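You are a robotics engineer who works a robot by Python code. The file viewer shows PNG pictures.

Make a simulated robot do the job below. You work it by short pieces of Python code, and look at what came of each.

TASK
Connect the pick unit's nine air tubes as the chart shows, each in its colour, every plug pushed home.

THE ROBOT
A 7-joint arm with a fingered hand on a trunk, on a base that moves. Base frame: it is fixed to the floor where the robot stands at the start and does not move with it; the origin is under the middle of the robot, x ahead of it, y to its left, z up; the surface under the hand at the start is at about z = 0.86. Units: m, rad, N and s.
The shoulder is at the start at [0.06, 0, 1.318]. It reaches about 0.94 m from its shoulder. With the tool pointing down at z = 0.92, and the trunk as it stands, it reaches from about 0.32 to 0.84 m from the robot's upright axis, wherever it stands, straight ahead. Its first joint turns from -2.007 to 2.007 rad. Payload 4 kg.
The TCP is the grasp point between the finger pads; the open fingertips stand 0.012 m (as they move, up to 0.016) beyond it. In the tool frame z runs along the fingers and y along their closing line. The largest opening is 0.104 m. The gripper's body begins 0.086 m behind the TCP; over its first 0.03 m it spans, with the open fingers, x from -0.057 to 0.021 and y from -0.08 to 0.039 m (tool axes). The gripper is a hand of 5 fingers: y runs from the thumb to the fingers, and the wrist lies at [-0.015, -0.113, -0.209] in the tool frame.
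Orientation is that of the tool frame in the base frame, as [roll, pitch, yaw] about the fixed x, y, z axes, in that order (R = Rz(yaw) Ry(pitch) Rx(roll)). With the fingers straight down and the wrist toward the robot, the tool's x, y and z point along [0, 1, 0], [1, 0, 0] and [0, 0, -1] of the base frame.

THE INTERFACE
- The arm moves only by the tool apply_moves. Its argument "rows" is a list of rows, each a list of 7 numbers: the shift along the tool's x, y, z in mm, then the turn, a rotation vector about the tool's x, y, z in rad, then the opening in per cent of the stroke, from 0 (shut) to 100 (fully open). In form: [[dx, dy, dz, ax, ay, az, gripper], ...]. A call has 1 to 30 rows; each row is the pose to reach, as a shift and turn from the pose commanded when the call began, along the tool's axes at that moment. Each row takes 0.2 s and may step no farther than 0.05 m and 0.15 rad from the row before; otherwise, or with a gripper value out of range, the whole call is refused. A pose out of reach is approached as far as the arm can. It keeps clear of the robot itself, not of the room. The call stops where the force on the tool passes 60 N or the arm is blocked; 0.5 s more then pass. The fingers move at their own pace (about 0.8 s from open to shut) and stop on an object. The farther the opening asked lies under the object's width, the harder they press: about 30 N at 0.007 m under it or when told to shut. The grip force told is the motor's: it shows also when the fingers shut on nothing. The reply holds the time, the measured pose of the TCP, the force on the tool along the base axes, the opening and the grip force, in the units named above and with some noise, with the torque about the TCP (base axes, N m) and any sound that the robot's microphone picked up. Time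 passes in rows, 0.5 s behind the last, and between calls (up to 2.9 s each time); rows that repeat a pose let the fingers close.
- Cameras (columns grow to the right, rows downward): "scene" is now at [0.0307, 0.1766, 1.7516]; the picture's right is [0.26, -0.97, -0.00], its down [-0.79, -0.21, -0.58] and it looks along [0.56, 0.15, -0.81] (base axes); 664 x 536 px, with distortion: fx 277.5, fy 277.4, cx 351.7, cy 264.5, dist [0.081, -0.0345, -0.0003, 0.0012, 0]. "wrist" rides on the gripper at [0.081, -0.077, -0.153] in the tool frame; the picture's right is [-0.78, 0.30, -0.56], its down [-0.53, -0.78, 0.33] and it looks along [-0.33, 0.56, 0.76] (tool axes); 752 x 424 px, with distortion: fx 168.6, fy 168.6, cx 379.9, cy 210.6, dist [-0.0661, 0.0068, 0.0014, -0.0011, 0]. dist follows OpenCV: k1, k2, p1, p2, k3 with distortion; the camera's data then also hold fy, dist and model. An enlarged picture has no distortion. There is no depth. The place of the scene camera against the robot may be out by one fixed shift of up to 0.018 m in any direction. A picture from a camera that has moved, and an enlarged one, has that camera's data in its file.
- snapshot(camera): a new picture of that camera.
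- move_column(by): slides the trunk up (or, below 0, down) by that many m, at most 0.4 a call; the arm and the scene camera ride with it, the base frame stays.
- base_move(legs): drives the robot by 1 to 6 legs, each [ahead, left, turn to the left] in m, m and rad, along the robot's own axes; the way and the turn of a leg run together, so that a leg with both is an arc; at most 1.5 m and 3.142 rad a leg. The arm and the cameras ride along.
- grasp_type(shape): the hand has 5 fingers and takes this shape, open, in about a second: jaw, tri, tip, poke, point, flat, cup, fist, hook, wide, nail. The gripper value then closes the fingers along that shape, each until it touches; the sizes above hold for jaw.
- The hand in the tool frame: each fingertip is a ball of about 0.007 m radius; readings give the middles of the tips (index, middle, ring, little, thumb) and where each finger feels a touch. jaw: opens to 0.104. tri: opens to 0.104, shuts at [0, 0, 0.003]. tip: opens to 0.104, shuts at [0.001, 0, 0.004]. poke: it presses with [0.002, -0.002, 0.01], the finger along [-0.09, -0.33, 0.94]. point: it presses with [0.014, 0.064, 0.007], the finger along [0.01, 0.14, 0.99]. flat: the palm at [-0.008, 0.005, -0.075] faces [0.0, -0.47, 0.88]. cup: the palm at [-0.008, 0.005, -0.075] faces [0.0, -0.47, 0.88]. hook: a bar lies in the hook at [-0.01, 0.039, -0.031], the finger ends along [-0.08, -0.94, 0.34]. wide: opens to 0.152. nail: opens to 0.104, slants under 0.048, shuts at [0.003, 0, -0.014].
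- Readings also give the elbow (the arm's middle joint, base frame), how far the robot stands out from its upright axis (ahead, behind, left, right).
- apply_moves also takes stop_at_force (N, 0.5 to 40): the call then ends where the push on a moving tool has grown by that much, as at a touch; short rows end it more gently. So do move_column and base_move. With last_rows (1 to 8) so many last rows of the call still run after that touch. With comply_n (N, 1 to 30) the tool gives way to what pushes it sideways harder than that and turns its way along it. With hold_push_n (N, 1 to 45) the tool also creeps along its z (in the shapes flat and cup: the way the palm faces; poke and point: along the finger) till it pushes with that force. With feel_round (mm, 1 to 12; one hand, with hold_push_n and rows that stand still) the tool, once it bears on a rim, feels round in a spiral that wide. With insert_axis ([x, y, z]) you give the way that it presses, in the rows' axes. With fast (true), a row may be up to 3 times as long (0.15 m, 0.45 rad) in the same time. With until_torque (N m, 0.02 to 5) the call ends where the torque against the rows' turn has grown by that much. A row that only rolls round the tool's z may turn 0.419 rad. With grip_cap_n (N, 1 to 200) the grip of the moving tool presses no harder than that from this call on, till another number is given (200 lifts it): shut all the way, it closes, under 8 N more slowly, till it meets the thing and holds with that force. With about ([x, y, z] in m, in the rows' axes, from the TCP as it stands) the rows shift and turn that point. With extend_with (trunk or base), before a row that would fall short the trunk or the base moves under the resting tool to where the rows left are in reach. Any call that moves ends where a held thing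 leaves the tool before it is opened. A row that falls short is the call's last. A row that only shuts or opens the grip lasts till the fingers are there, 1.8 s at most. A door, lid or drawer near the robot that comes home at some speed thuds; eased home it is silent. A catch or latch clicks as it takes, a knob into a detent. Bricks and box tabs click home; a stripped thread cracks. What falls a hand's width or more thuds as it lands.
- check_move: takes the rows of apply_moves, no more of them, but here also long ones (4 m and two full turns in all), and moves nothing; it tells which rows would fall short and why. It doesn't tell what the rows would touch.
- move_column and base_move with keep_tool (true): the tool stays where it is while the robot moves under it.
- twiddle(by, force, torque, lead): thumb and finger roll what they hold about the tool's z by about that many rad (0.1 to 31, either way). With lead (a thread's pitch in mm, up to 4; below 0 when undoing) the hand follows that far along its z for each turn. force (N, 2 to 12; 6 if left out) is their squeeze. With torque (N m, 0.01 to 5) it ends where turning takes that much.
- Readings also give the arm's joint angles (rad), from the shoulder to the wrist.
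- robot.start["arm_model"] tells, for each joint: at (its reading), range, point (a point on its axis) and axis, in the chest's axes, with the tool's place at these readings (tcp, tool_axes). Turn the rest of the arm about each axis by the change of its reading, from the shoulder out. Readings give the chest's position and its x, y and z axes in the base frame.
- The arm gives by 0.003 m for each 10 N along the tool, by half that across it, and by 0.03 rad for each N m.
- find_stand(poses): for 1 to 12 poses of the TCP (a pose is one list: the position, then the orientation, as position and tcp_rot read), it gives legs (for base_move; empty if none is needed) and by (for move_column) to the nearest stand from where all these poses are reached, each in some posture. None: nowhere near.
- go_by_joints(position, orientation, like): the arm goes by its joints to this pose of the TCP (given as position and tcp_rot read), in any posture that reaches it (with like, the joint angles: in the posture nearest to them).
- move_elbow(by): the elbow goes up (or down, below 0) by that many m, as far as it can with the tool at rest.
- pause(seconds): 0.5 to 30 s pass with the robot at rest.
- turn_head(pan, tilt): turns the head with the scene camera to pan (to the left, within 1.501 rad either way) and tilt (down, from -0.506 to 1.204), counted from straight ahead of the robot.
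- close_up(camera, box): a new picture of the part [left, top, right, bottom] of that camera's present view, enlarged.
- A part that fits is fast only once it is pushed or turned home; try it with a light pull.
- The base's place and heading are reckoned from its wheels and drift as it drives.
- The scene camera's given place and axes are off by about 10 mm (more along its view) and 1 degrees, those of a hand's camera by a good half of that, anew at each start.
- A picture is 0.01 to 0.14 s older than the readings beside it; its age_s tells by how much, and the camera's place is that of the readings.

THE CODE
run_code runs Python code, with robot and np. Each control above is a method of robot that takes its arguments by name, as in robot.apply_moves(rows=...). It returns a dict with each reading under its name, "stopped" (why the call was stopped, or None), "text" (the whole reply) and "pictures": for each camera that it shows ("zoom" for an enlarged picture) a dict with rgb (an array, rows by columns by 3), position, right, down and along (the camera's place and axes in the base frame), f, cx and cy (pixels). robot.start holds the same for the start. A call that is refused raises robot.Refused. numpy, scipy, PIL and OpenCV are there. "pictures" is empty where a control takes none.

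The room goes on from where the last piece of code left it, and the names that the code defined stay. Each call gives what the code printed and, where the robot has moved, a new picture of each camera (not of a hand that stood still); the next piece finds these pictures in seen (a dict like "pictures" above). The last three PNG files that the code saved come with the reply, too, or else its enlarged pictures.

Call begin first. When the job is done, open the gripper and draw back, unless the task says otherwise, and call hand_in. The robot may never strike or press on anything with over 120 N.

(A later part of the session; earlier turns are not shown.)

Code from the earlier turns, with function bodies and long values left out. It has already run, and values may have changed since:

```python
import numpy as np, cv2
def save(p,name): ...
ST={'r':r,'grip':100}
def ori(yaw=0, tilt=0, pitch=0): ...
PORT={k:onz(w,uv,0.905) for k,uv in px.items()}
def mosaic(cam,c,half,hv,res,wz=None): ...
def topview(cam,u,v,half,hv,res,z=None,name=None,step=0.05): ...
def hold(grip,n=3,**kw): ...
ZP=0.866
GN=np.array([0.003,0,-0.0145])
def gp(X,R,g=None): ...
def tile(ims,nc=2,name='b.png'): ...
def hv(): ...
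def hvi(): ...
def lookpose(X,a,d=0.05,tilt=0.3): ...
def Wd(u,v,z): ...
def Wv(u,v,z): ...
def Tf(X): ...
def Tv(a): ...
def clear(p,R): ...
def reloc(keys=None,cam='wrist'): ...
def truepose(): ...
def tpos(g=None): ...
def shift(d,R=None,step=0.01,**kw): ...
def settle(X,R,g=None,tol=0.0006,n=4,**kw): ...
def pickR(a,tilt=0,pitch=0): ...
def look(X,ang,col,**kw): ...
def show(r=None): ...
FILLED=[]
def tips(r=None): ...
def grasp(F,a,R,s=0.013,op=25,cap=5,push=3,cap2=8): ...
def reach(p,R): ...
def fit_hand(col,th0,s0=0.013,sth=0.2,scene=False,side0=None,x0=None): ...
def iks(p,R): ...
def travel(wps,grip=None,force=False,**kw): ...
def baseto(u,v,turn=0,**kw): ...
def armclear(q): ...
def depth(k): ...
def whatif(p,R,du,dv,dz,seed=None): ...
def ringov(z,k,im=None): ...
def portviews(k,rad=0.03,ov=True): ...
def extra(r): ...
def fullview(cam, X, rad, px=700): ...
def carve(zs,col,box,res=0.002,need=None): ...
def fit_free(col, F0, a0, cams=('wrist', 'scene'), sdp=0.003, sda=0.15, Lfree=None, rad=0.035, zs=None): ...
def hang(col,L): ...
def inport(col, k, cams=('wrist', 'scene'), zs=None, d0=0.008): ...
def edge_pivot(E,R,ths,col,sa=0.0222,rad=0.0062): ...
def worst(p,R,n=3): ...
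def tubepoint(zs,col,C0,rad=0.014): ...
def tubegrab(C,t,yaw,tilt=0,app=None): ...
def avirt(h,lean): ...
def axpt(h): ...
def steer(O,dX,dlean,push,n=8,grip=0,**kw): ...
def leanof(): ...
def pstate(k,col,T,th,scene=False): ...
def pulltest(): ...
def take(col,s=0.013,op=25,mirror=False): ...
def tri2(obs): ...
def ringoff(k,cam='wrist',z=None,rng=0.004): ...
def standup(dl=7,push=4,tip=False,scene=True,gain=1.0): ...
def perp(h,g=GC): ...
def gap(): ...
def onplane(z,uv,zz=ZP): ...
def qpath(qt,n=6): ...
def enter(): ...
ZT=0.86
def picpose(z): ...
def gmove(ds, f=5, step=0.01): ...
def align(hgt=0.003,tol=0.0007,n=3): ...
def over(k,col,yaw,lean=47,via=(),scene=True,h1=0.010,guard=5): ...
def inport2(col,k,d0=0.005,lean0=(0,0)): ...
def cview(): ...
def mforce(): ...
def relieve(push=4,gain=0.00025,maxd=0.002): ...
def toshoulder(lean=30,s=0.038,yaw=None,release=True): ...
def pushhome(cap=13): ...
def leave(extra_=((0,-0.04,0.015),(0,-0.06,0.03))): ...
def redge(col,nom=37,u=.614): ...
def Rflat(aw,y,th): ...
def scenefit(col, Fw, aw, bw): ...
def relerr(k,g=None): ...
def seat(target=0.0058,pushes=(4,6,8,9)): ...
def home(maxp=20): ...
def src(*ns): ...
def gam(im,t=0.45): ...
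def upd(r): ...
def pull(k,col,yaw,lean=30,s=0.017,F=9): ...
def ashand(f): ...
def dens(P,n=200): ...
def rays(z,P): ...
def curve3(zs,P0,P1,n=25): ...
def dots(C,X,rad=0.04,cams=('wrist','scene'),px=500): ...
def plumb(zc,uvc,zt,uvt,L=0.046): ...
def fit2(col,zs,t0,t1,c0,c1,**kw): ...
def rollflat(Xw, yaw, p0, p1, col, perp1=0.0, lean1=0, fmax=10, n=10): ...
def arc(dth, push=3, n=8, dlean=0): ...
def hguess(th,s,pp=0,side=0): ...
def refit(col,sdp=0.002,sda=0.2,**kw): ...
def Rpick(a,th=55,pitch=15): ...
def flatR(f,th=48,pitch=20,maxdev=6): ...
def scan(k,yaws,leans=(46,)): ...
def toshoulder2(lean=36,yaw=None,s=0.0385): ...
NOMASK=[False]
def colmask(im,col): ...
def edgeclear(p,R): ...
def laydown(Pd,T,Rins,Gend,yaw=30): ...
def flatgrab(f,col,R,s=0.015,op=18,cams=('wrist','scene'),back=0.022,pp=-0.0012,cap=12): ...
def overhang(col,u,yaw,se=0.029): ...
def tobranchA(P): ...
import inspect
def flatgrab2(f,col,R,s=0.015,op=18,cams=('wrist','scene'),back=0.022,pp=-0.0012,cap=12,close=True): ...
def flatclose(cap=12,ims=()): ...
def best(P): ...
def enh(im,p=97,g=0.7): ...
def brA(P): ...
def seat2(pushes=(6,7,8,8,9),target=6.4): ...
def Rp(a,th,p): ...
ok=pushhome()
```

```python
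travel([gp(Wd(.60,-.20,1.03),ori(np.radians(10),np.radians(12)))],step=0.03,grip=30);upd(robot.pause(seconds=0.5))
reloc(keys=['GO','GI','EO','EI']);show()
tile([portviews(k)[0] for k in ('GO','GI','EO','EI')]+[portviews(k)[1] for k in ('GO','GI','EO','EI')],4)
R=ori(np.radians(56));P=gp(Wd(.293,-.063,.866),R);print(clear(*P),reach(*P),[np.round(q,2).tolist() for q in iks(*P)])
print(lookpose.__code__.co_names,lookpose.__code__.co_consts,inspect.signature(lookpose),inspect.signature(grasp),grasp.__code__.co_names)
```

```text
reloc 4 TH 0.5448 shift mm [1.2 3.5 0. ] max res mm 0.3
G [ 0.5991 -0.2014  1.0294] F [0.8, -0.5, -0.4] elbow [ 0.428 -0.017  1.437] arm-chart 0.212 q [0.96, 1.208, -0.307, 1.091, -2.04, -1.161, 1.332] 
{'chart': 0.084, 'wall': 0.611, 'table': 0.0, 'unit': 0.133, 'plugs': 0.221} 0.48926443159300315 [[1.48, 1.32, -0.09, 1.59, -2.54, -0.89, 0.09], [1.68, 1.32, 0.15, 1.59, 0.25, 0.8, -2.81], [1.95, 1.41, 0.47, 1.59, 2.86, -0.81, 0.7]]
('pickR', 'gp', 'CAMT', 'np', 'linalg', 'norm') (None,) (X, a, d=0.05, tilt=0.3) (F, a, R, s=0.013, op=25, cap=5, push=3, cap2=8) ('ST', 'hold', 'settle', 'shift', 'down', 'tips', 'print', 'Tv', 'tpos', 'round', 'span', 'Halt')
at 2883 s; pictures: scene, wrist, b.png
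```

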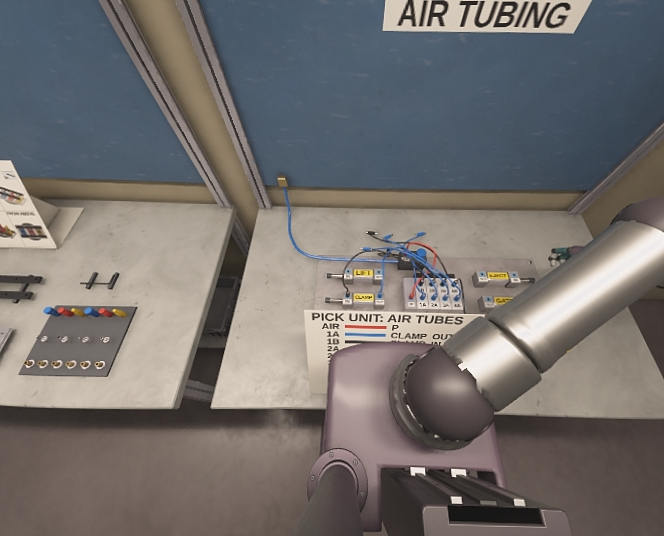

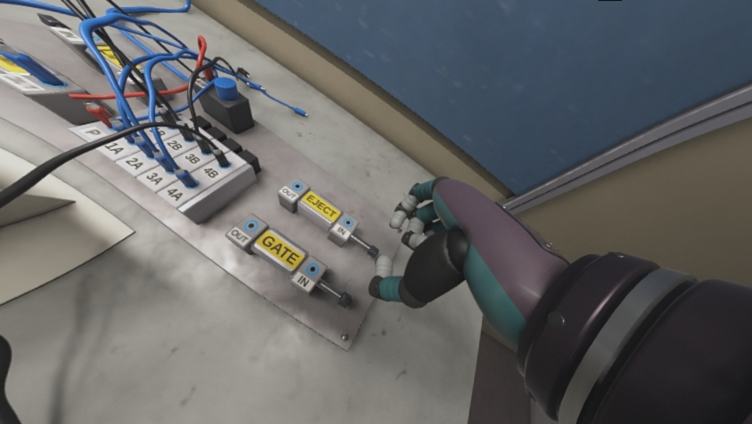

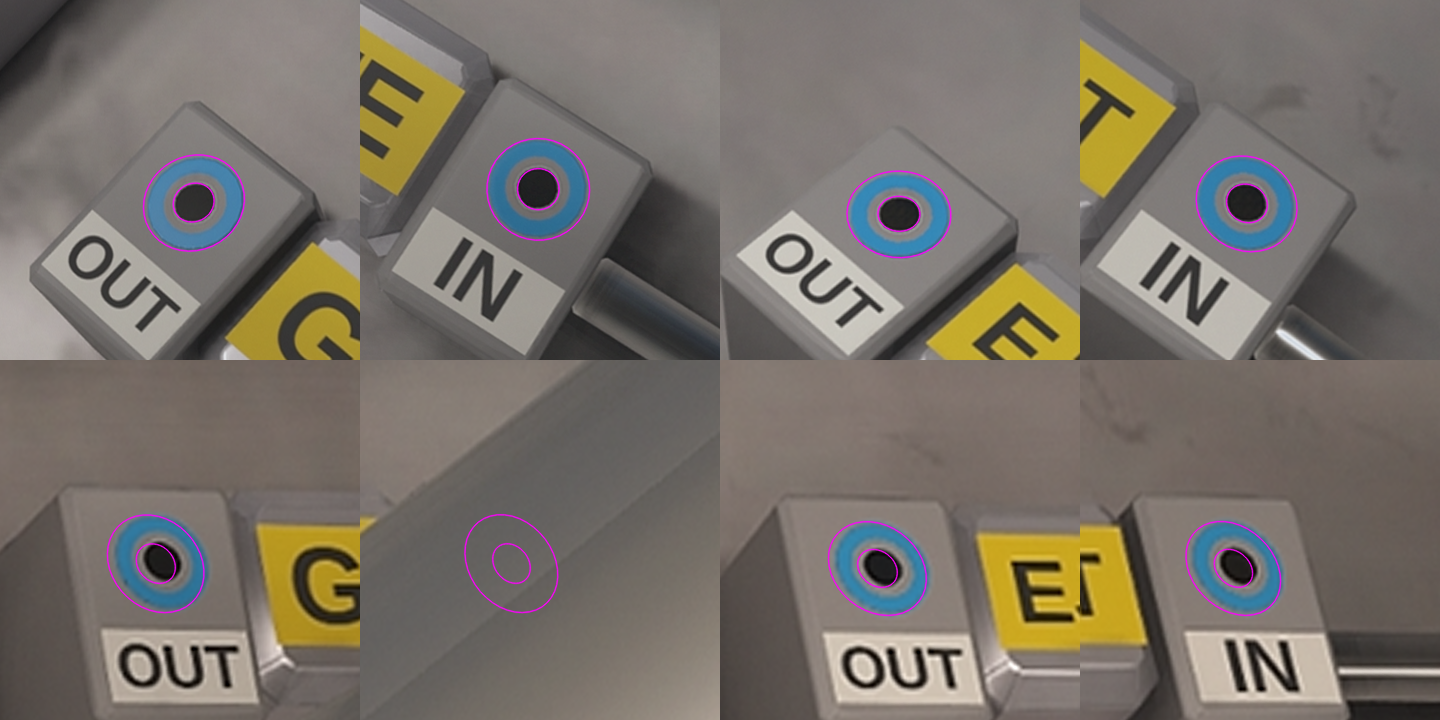

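```python
def lookat(u,v,ang,col,mirror=False,z0=None,d=0.05,ltilt=0.25,sd=0.004,via=()):
    X=Wd(u,v,z0 or ZP);a=Wv(np.cos(np.radians(ang)),np.sin(np.radians(ang)),0)
    travel(list(via)+[lookpose(X,-a if mirror else a,d,ltilt)],grip=45,stop_at_force=5,step=0.03);upd(robot.pause(seconds=0.5))
    F,a,b,im=look(X,ang,col,z0=z0,sd=sd);ST['lk']=(F,a,b);tile([im]);show()
lookat(.293,-.063,146,'black',mirror=True,sd=.006,via=[gp(Wd(.42,-.17,1.0),ori(np.radians(45),np.radians(12)))])
```

```text
fit mid [ 0.2956 -0.0671  0.866 ] ang 132.6 el 0.0 score 0.64 155
G [ 0.2741 -0.0742  0.9097] F [0.8, -0.3, -0.6] elbow [ 0.349 -0.066  1.404] arm-chart 0.217 q [1.232, 1.306, -0.374, 1.522, -2.48, -1.154, 0.257]
at 2900 s; pictures: scene, wrist, b.png
```

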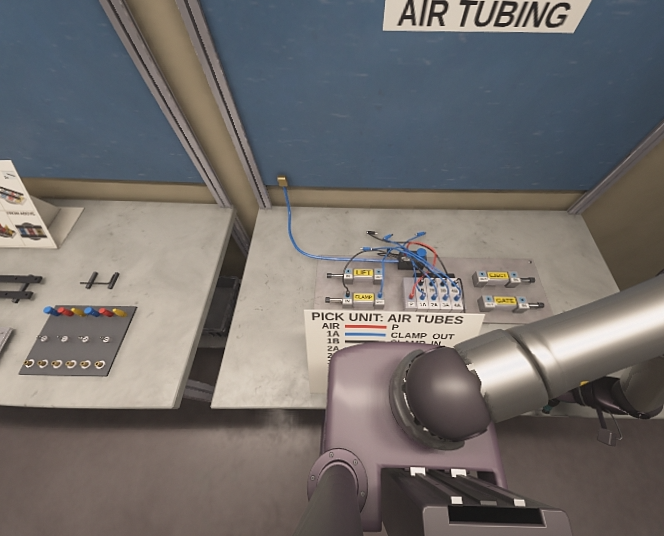

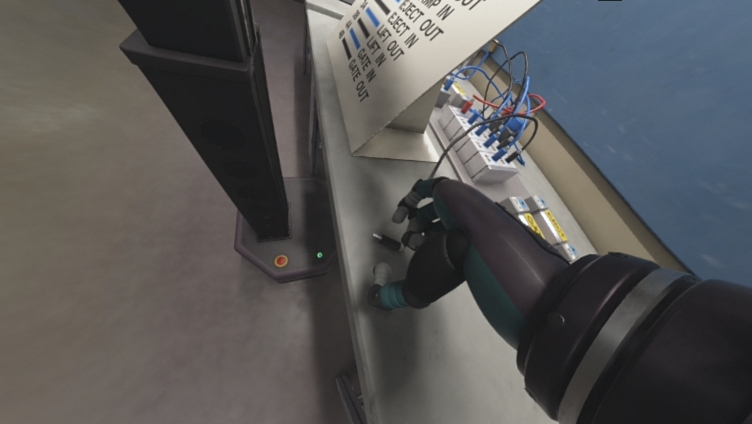

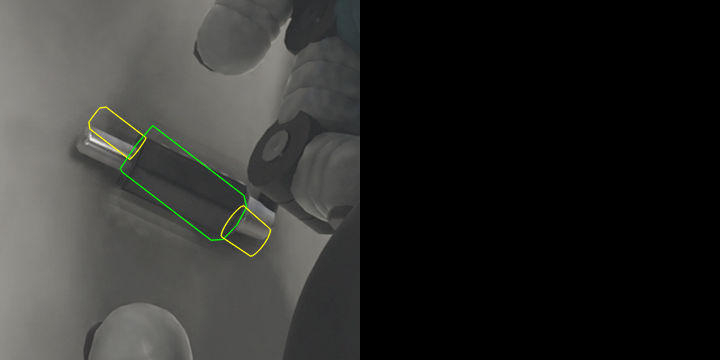

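```python
upd(robot.pause(seconds=1))
F,a,b,im=look(Wd(.294,-.065,ZP),146,'black',sd=.004);ST['lk']=(F,a,b);tile([im,enh(hvi())],4)
```

```text
fit mid [ 0.3032 -0.0769  0.866 ] ang 127.3 el 0.0 score 0.63 118
at 2901 s; pictures: scene, wrist, b.png
```

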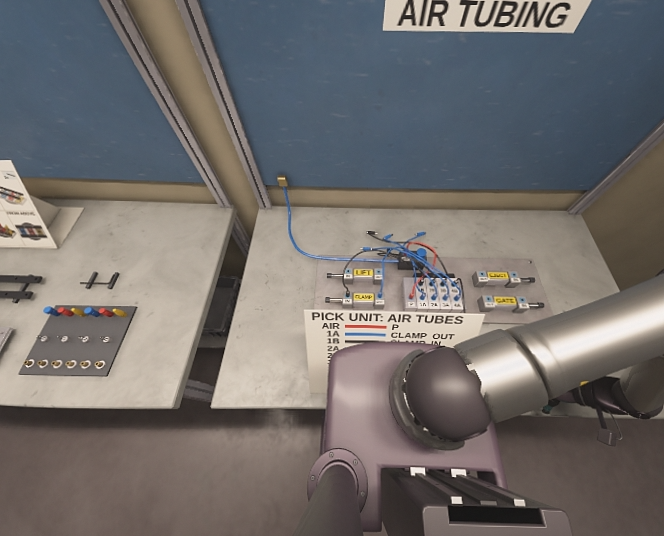

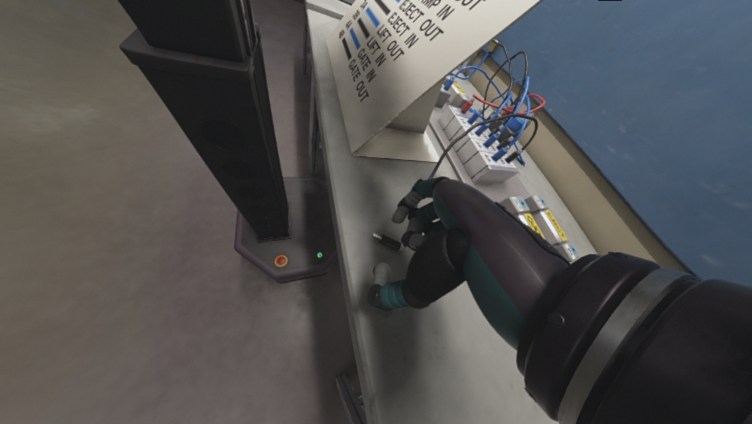

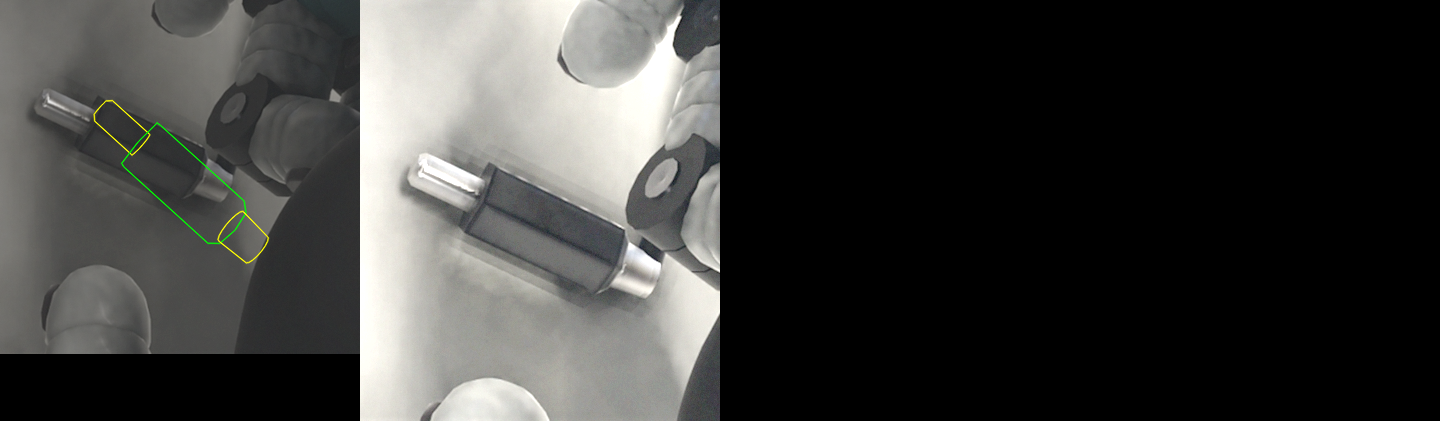

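```python
NOMASK[0]=True
try:
    F,a,b,im=look(Wd(.293,-.063,ZP),146,'black',sd=.002);ST['lk']=(F,a,b);tile([enh(im)],4)
finally: NOMASK[0]=False
print(Tf(F),Tv(a))
```

```text
fit mid [ 0.2931 -0.0661  0.866 ] ang 145.4 el 0.0 score 0.00 150
[ 0.2824 -0.0587  0.866 ] [-0.8233  0.5676  0.    ]
at 2901 s; pictures: b.png
```

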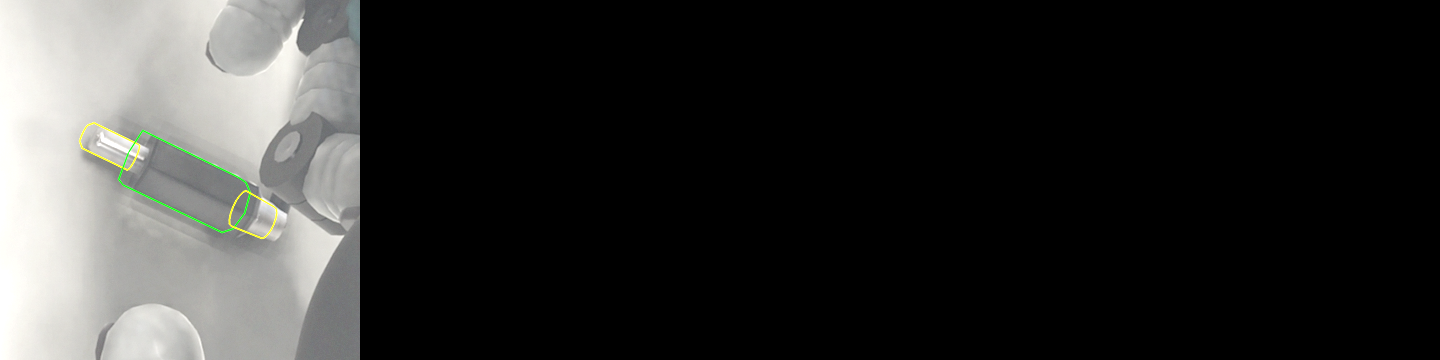

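```python
F,a,b=ST['lk'];ST['lk']=(F-0.0023*a,a,b)
take('black',s=0.012,mirror=True)
P=gp(Wd(.42,-.21,.875),ori(np.radians(105)));print(reach(*P),clear(*P),brA(P))
P=gp(Wd(.42,-.21,.866),ori(np.radians(-75)));print(reach(*P),clear(*P),brA(P))
```

```text
w 0.009 gf 5.4 F [-0.1, -0.9, 3.2] i [2.7, 9.6, -14.1] t [3.6, -14.3, -15.5] touch [3.9, 7.5, -11.8] [3.2, -7.9, -12.8] 
G-C [-0.8  0.   1. ]
w 0.0085 gf 4.9 F [0.1, 0.7, 0.4] i [2.7, 9.6, -14.1] t [2.9, -12.9, -16.1] touch [2.7, 4.2, -13.7] [3.2, -7.6, -12.8] 
w 0.0063 gf 7.8 F [0.4, 0.8, 0.1] i [4.5, 8.7, -13.0] t [2.9, -13.5, -14.8] touch [1.6, 2.9, -10.1] [2.2, -8.5, -11.0] 
0.6577866095460276 {'chart': 0.24, 'wall': 0.448, 'table': 0.009, 'unit': 0.037, 'plugs': 0.227} [[1.11, 1.61, -0.2, 0.7, -2.86, -1.5, 0.02]]
0.45862115900750466 {'chart': 0.122, 'wall': 0.46, 'table': 0.0, 'unit': 0.044, 'plugs': 0.15} [[1.13, 1.3, -0.09, 1.72, 0.04, -0.51, 0.14], [1.33, 1.31, 0.13, 1.72, 0.21, -0.54, -0.26]]
at 2913 s; pictures: scene, wrist, b.png
```

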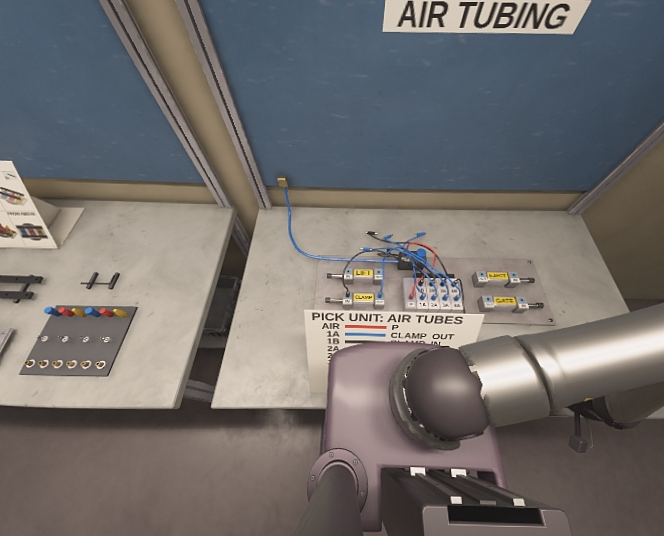

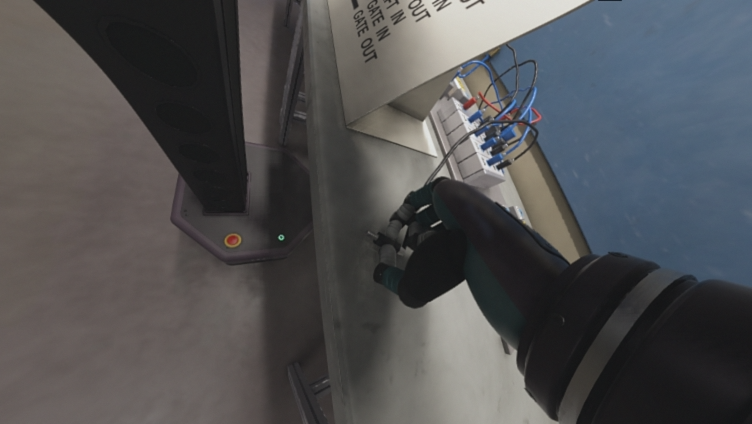

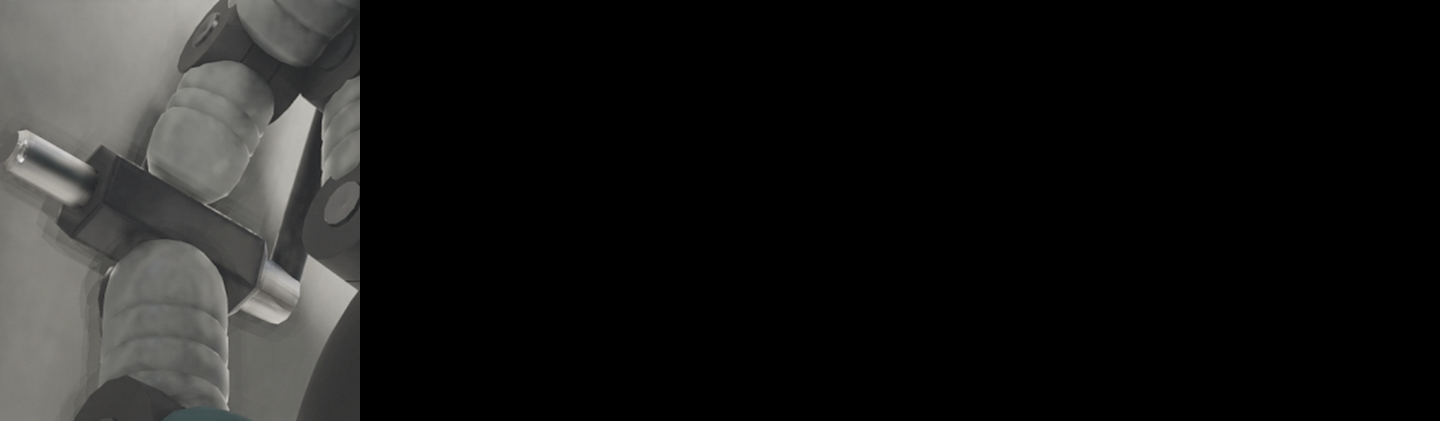

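```python
travel([gp(Wd(.31,-.09,.885),ori(np.radians(60))),gp(Wd(.415,-.175,.885),ori(np.radians(90)))],step=0.015,stop_at_force=3);tips();show()
def setdown(zs=ZT,op=22):
    G=tpos(GN);r=shift(np.array([0,0,zs+0.012+0.004-G[2]]),step=0.003,stop_at_force=1.5)
    if not r['stopped']: r=shift(np.array([0,0,-0.007]),step=0.001,stop_at_force=1.5)
    print('down',(r['stopped'] or '')[:20],Tf(tpos(GN)));hold(op,4);shift(np.array([0,0,0.03]),step=0.008,stop_at_force=3)
setdown()
z=fullview('wrist',Wd(.415,-.175,ZP),0.06);save(enh(z['rgb']),'a.png')
```

```text
w 0.0063 gf 8.1 F [-0.2, 0.3, -0.3] i [4.5, 8.7, -13.0] t [2.9, -13.5, -14.8] touch [1.3, 4.6, -10.6] [2.2, -8.2, -10.9] 
G [ 0.416  -0.1747  0.8853] F [-0.2, 0.3, -0.3] elbow [ 0.42  -0.046  1.334] arm-chart 0.164 q [1.023, 1.496, -0.403, 0.981, -2.51, -1.403, 0.035] 
down  [ 0.417  -0.1752  0.8701]
at 2928 s; pictures: scene, wrist, a.png
```

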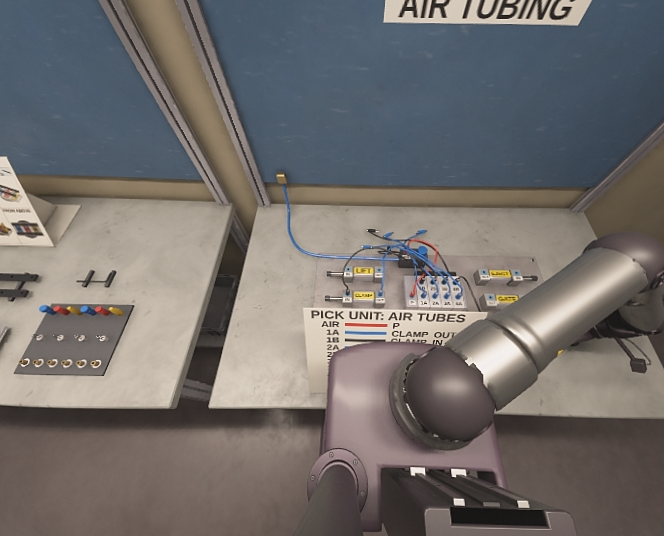

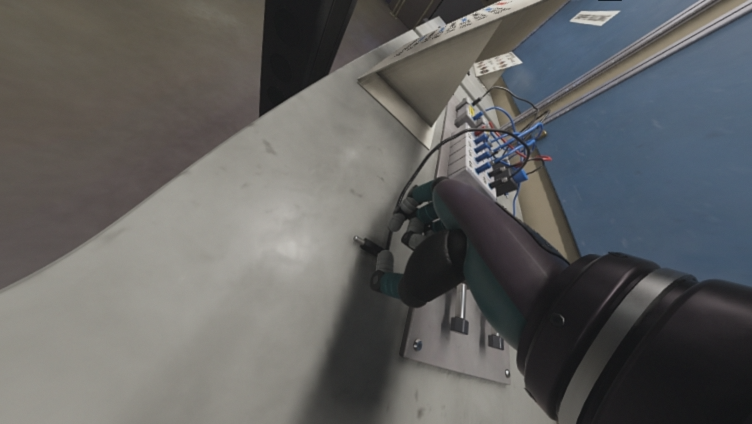

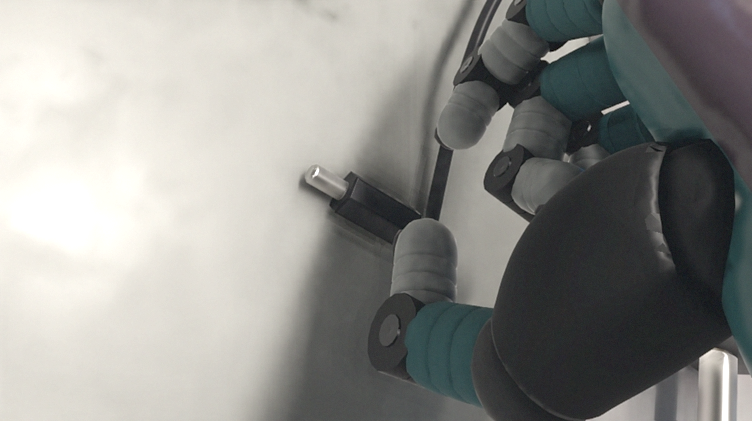

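```python
A=onplane(z,(313,175));B=onplane(z,(412,228));ang=np.degrees(np.arctan2(*(A-B)[[1,0]]));M=B+(A-B)*0.3;print(M,ang)
X=Wd(.43,-.22,1.0)
via=[gp(Wd(.42,-.21,.96),ori(np.radians(80)))]+[gp(X,ori(np.radians(y))) for y in (40,0,-45,-80)]
lookat(M[0],M[1],ang,'black',via=via)
```

```text
[ 0.419  -0.1788  0.866 ] -177.37627485684678
fit mid [ 0.4215 -0.1607  0.866 ] ang -102.7 el 0.0 score 1.07 140
G [ 0.4285 -0.1589  0.9087] F [0.2, 0.2, 0.1] elbow [ 0.396 -0.026  1.44 ] arm-chart 0.072 q [1.054, 1.154, -0.148, 1.981, -0.082, -0.674, 0.621]
at 2946 s; pictures: scene, wrist, b.png
```

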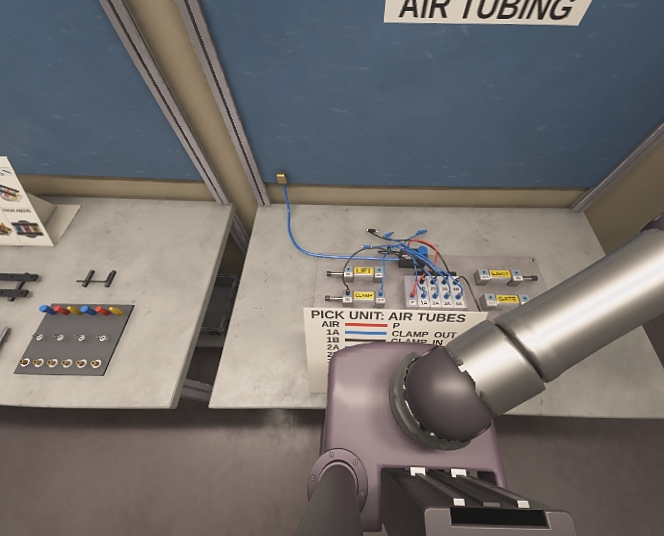

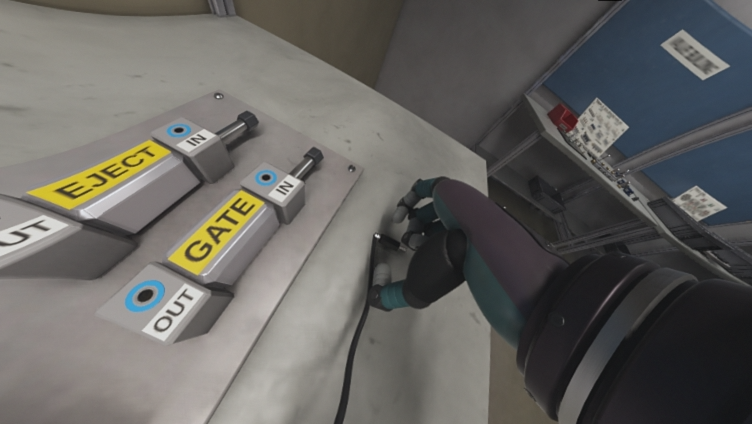

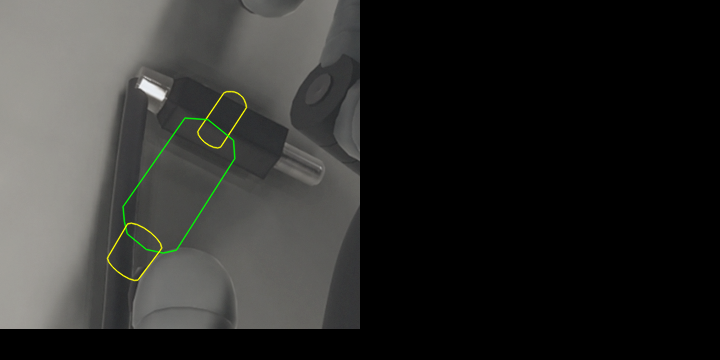

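```python
def look2(M,ang,col,z0=None,sd=.002):
    NOMASK[0]=True
    try: F,a,b,im=look(Wd(M[0],M[1],z0 or ZP),ang,col,z0=z0,sd=sd)
    finally: NOMASK[0]=False
    ST['lk']=(F,a,b);return enh(im)
im=look2(M,ang,'black');z=fullview('wrist',Wd(.425,-.15,ZP),0.06);tile([im,enh(z['rgb'])],2)
```

```text
fit mid [ 0.4175 -0.1773  0.866 ] ang -178.6 el 0.0 score 0.00 184
at 2946 s; pictures: b.png
```

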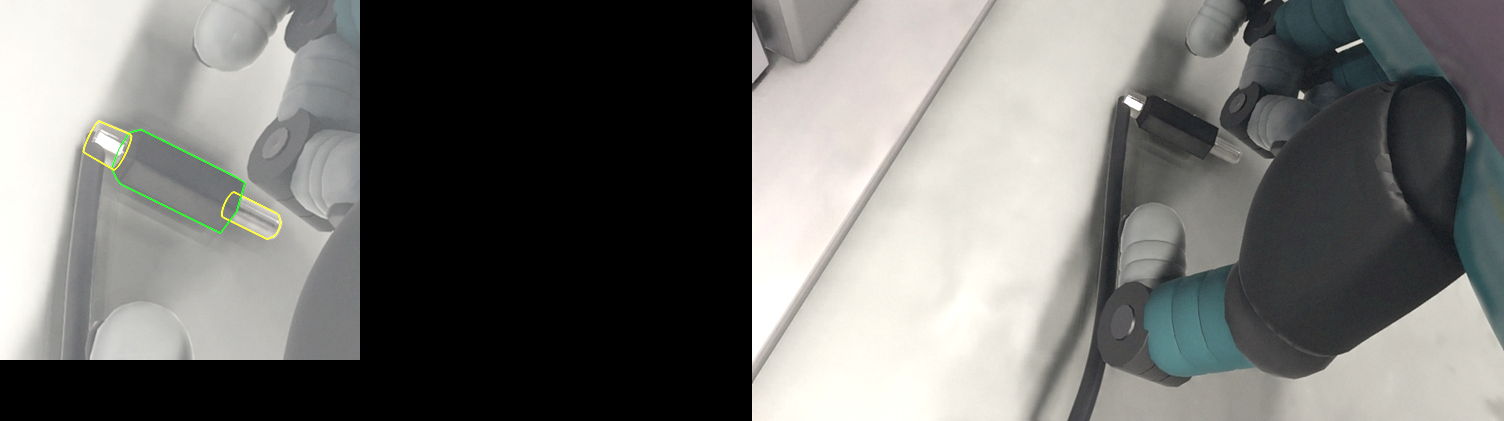

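```python
print([onplane(z,(x-752,y),.863).round(3) for x,y in ((1124,105),(1113,200),(1105,300),(1085,410))])
F,a,b=ST['lk'];R=pickR(a);P=gp(F-0.012*a,R);print(clear(*P),[(np.round(q,2).tolist(),armclear(q)) for q in iks(*P)][:2])
NOMASK[0]=True
try: take('black',s=0.012)
finally: NOMASK[0]=False
print(np.round(perp(ST['h']),4))
```

```text
[array([ 0.436, -0.177,  0.863]), array([ 0.428, -0.145,  0.863]), array([ 0.419, -0.118,  0.863]), array([ 0.414, -0.09 ,  0.863])]
{'chart': 0.08, 'wall': 0.44, 'table': 0.0, 'unit': 0.059, 'plugs': 0.129} [([0.79, 1.3, -0.33, 1.83, 0.21, -0.48, 0.52], (array([0.475, 0.012, 1.393]), np.float64(0.061))), ([0.99, 1.25, -0.12, 1.83, 0.4, -0.54, 0.14], (array([ 0.42 , -0.025,  1.408]), np.float64(0.072)))]
w 0.0085 gf 5.0 F [-0.7, -0.4, 3.0] i [3.8, 7.3, -14.4] t [2.6, -14.7, -15.1] touch [4.8, 4.0, -10.9] [3.4, -9.8, -12.8] 
G-C [ 0.8 -1.9  1.5]
w 0.0065 gf 5.0 F [0.2, 0.5, -0.1] i [3.9, 7.7, -12.9] t [2.6, -14.7, -15.1] touch [3.3, 2.7, -9.1] [2.4, -8.4, -9.2] 
w 0.0043 gf 7.6 F [-0.4, 0.1, 0.0] i [3.9, 7.7, -12.9] t [3.1, -14.1, -14.2] touch [0.3, 3.3, -9.4] [2.3, -9.0, -9.7] 
hand fit: s 12.7 theta 98.2 side -1.2 roll 31.9 off [-0.5 -0.8  3.9] tip [-21.5  -4.5 -13.2] score 275 spread 0.4mm 
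[ 0.0047  0.0126 -0.0025]
at 2959 s; pictures: scene, wrist, b.png
```

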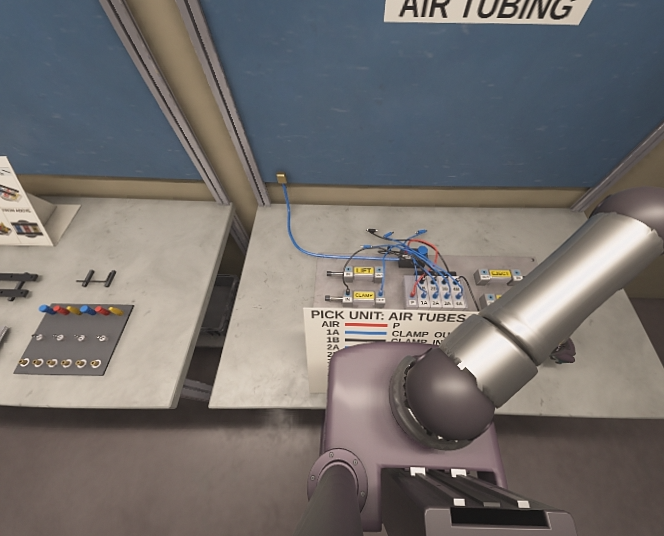

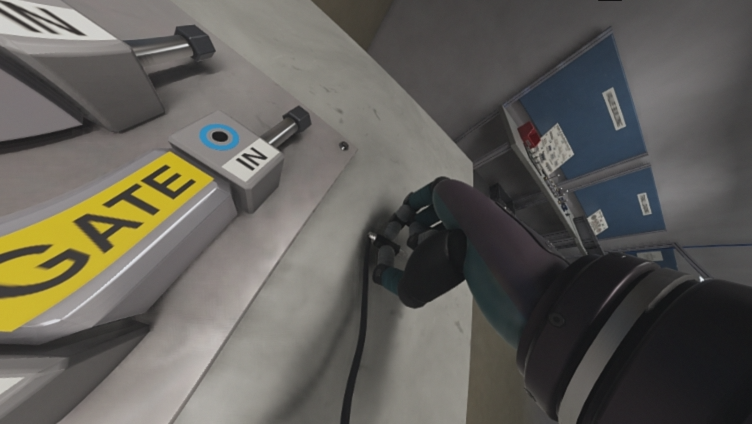

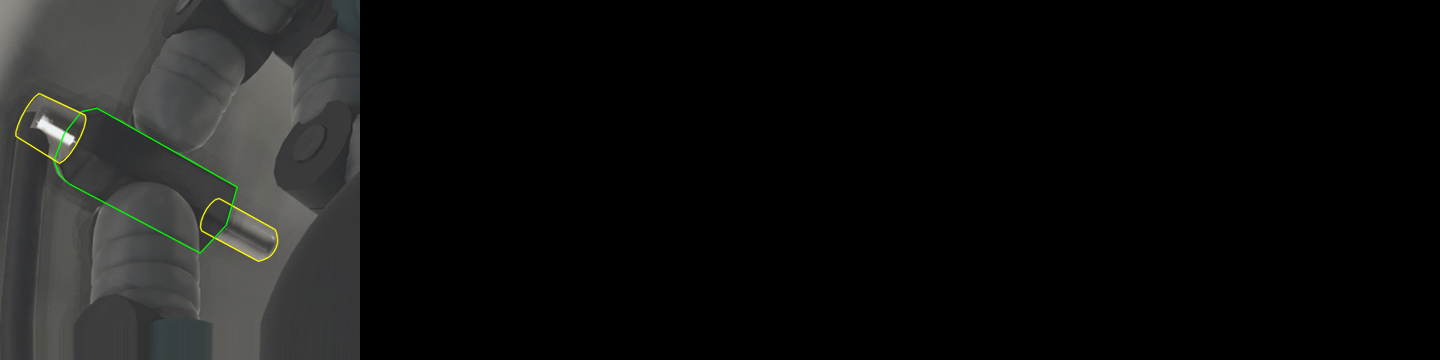

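```python
O=axpt(ST['h'])
wp=[gp(Wd(.43,-.19,.93),ori(np.radians(-80)),O),gp(Wd(.50,-.22,.98),ori(np.radians(-45)),O),gp(Wd(.63,-.22,.98),ori(np.radians(-15)),O),gp(Wd(.728,-.19,.94),ori(0),O),gp(Wd(.728,-.19,.895),ori(0),O)]
print([round(reach(*p),3) for p in wp])
travel(wp,step=0.02,stop_at_force=3);tips();show()
h=fit_hand('black',ST['h']['th'],s0=ST['h']['s']);ST['h']=h
im,back=topview('wrist',.725,-.16,.04,.07,.0001,z=.870,name='a.png',step=0.01)
```

```text
[np.float64(0.409), np.float64(0.459), np.float64(0.554), np.float64(0.618), np.float64(0.631)]
w 0.0043 gf 8.6 F [0.2, -1.1, -0.1] i [3.9, 7.7, -12.9] t [2.2, -13.7, -13.5] touch [1.6, 4.0, -7.8] [1.8, -9.6, -10.1] 
G [ 0.7337 -0.1902  0.9004] F [0.2, -1.1, -0.1] elbow [ 0.331 -0.081  1.248] arm-chart 0.145 q [1.304, 1.714, 1.107, 0.908, -0.935, 0.565, -0.723] 
hand fit: s 12.7 theta 99.0 side 0.1 roll 30.3 off [-0.6 -0.8  3.8] tip [-21.9  -3.7 -13.3] score 471 spread 0.6mm
at 2978 s; pictures: scene, wrist, a.png
```

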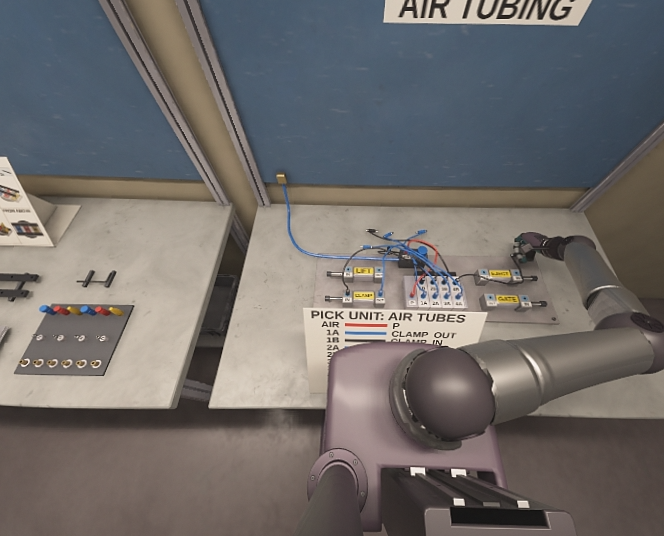

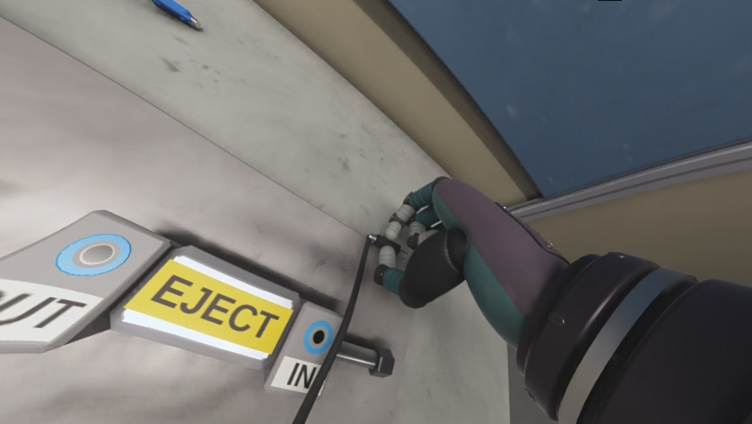

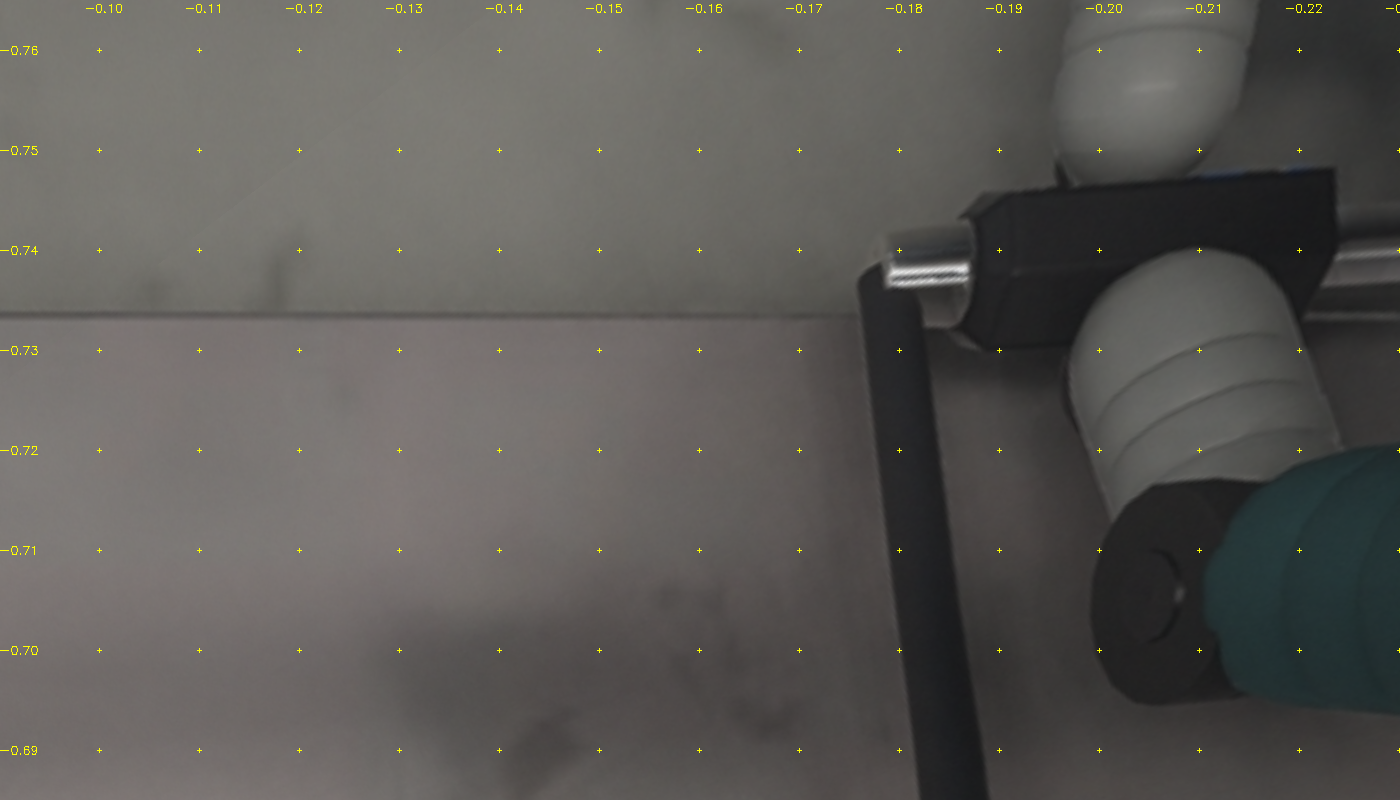

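```python
UE=.7335
travel([gp(Wd(.73,-.19,1.0),ori(0),O),gp(Wd(.72,-.17,1.17),ori(0),O)],step=0.02,stop_at_force=3);tips()
r=baseto(.18,.10,keep_tool=True);upd(robot.move_elbow(by=.2));show();tips()
z=fullview('scene',Wd(.65,-.06,1.02),0.2);save(z['rgb'],'a.png')
```

```text
w 0.0042 gf 7.6 F [-0.1, -0.4, -1.3] i [3.9, 7.7, -12.9] t [2.2, -13.7, -13.5] touch [0.7, 3.0, -8.9] [1.6, -9.4, -10.3] 
base [0.1838 0.1039 0.    ] -0.0007787660832070387 None
G [ 0.724  -0.1696  1.1745] F [0.1, -0.9, -0.4] elbow [ 0.379 -0.04   1.586] arm-chart 0.205 q [0.805, 0.597, 0.185, 1.648, 0.67, 0.473, -1.215] 
w 0.0052 gf 7.6 F [0.1, -0.9, -0.4] i [3.9, 7.7, -12.9] t [1.8, -14.6, -15.1] touch [1.6, 2.8, -9.0] [3.0, -9.2, -10.7]
at 2997 s; pictures: scene, wrist, a.png
```

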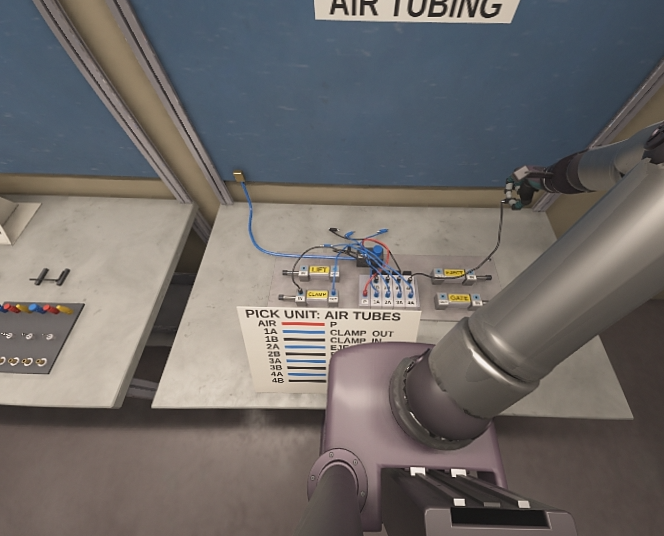

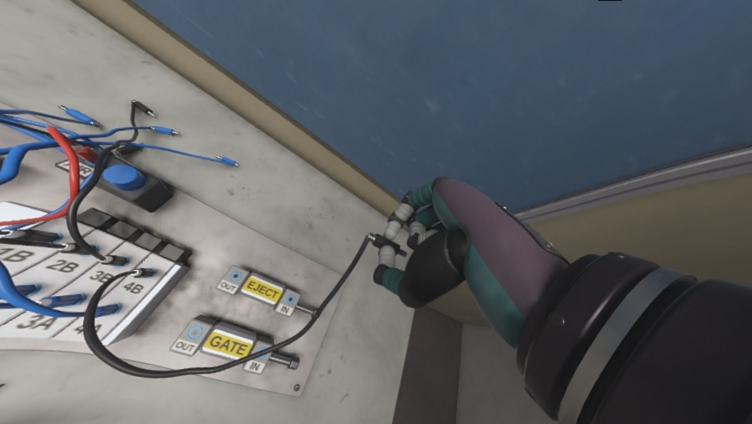

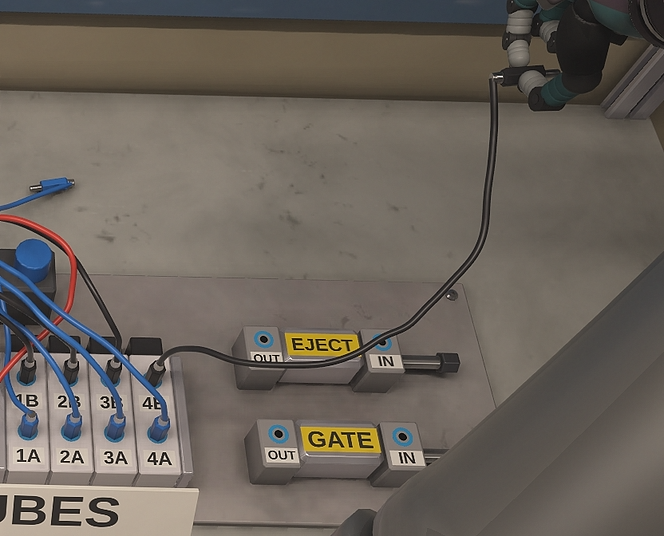

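```python
wp=[gp(Wd(.86,-.06,1.13),ori(np.radians(20)),O),gp(Wd(.885,-.05,1.05),ori(np.radians(30)),O),gp(Wd(.86,-.12,.96),ori(np.radians(20)),O),gp(Wd(.78,-.20,.92),ori(np.radians(5)),O),gp(Wd(.728,-.205,.895),ori(0),O)]
print([round(reach(*p),3) for p in wp],[round(np.linalg.norm(p[0]+p[1]@O-PORT['B4']-[0,0,.035]),3) for p in wp])
travel(wp,step=0.02,stop_at_force=2.5);tips();show()
h=fit_hand('black',ST['h']['th'],s0=ST['h']['s']);ST['h']=h
z=fullview('scene',Wd(.68,-.06,.93),0.18);save(z['rgb'],'a.png')
```

```text
[np.float64(0.566), np.float64(0.602), np.float64(0.606), np.float64(0.571), np.float64(0.537)] [np.float64(0.335), np.float64(0.318), np.float64(0.312), np.float64(0.312), np.float64(0.293)]
w 0.0042 gf 8.7 F [-0.2, 0.0, -0.6] i [3.9, 7.6, -13.3] t [1.7, -14.6, -14.3] touch [-0.2, 1.9, -8.3] [2.2, -9.0, -11.2] 
G [ 0.7341 -0.2038  0.9004] F [-0.2, 0.0, -0.6] elbow [ 0.409 -0.195  1.374] arm-chart 0.196 q [1.058, 1.349, 0.51, 1.389, 0.623, 0.084, -1.642] 
hand fit: s 11.7 theta 103.8 side -2.1 roll 29.8 off [-1.2 -0.9  5. ] tip [-21.4  -5.3 -14.5] score 421 spread 0.5mm
at 3022 s; pictures: scene, wrist, a.png
```

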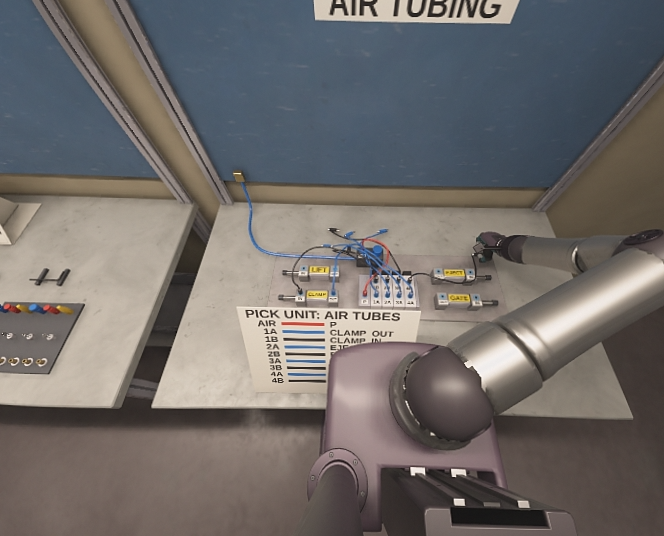

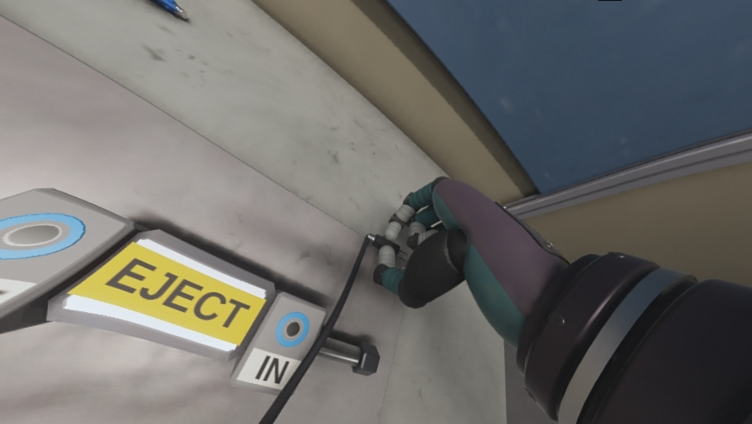

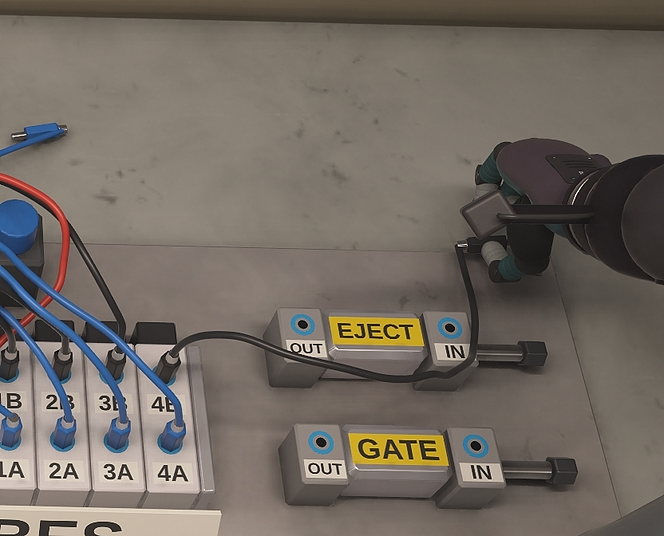

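```python
def edge_u(vv):
    # the plate's far edge, from a wrist picture left of the hand
    c=Wd(.733,vv,.870);im,back=mosaic('wrist',c,0.012,0.008,0.0001);g=im.astype(float).mean(2).mean(1);g=np.convolve(g,np.ones(5)/5,'same');i=20+np.argmin(g[20:-20]);return .733+0.012-i*0.0001
def station(col,v,du=0.0065,zs=.870,ue=None):
    h=ST['h'];O=axpt(h);sd=np.arcsin(h['a'][1]);R=ori(-sd,min(h['th']-np.pi/2,0.1)*0.5)
    ue=ue or edge_u(v+0.05);print('edge u %.4f'%ue)
    X=Wd(ue-du,v,zs+0.0062)
    settle(X+[0,0,0.004],R,g=O,stop_at_force=2,n=3,tol=0.0005)
    r=shift(np.array([0,0,-0.006]),step=0.001,stop_at_force=1.2);print((r['stopped'] or '')[:20],(Tv(tpos(O)-X)*1000).round(1))
    pt,Rt=truepose();Fw,aw=pt+Rt@h['F'],Rt@h['a'];aw=aw*[1,1,0];aw/=np.linalg.norm(aw)
    hold(10,2);hold(18,3);shift(np.array([0,0,0.02]),step=0.006);hold(30,2)
    M=Tf(Fw-0.013*aw);im=look2(M,np.degrees(np.arctan2(*Tv(aw)[[1,0]])),col,z0=zs+0.006);tile([im,enh(hvi())],4);print('edge u %.4f'%edge_u(v+0.05))
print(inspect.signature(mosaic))
station('black',-.205)
```

```text
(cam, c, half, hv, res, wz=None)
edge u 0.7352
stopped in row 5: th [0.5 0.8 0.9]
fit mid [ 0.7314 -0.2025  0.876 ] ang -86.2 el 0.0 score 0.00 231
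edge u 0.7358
at 3032 s; pictures: scene, wrist, b.png
```

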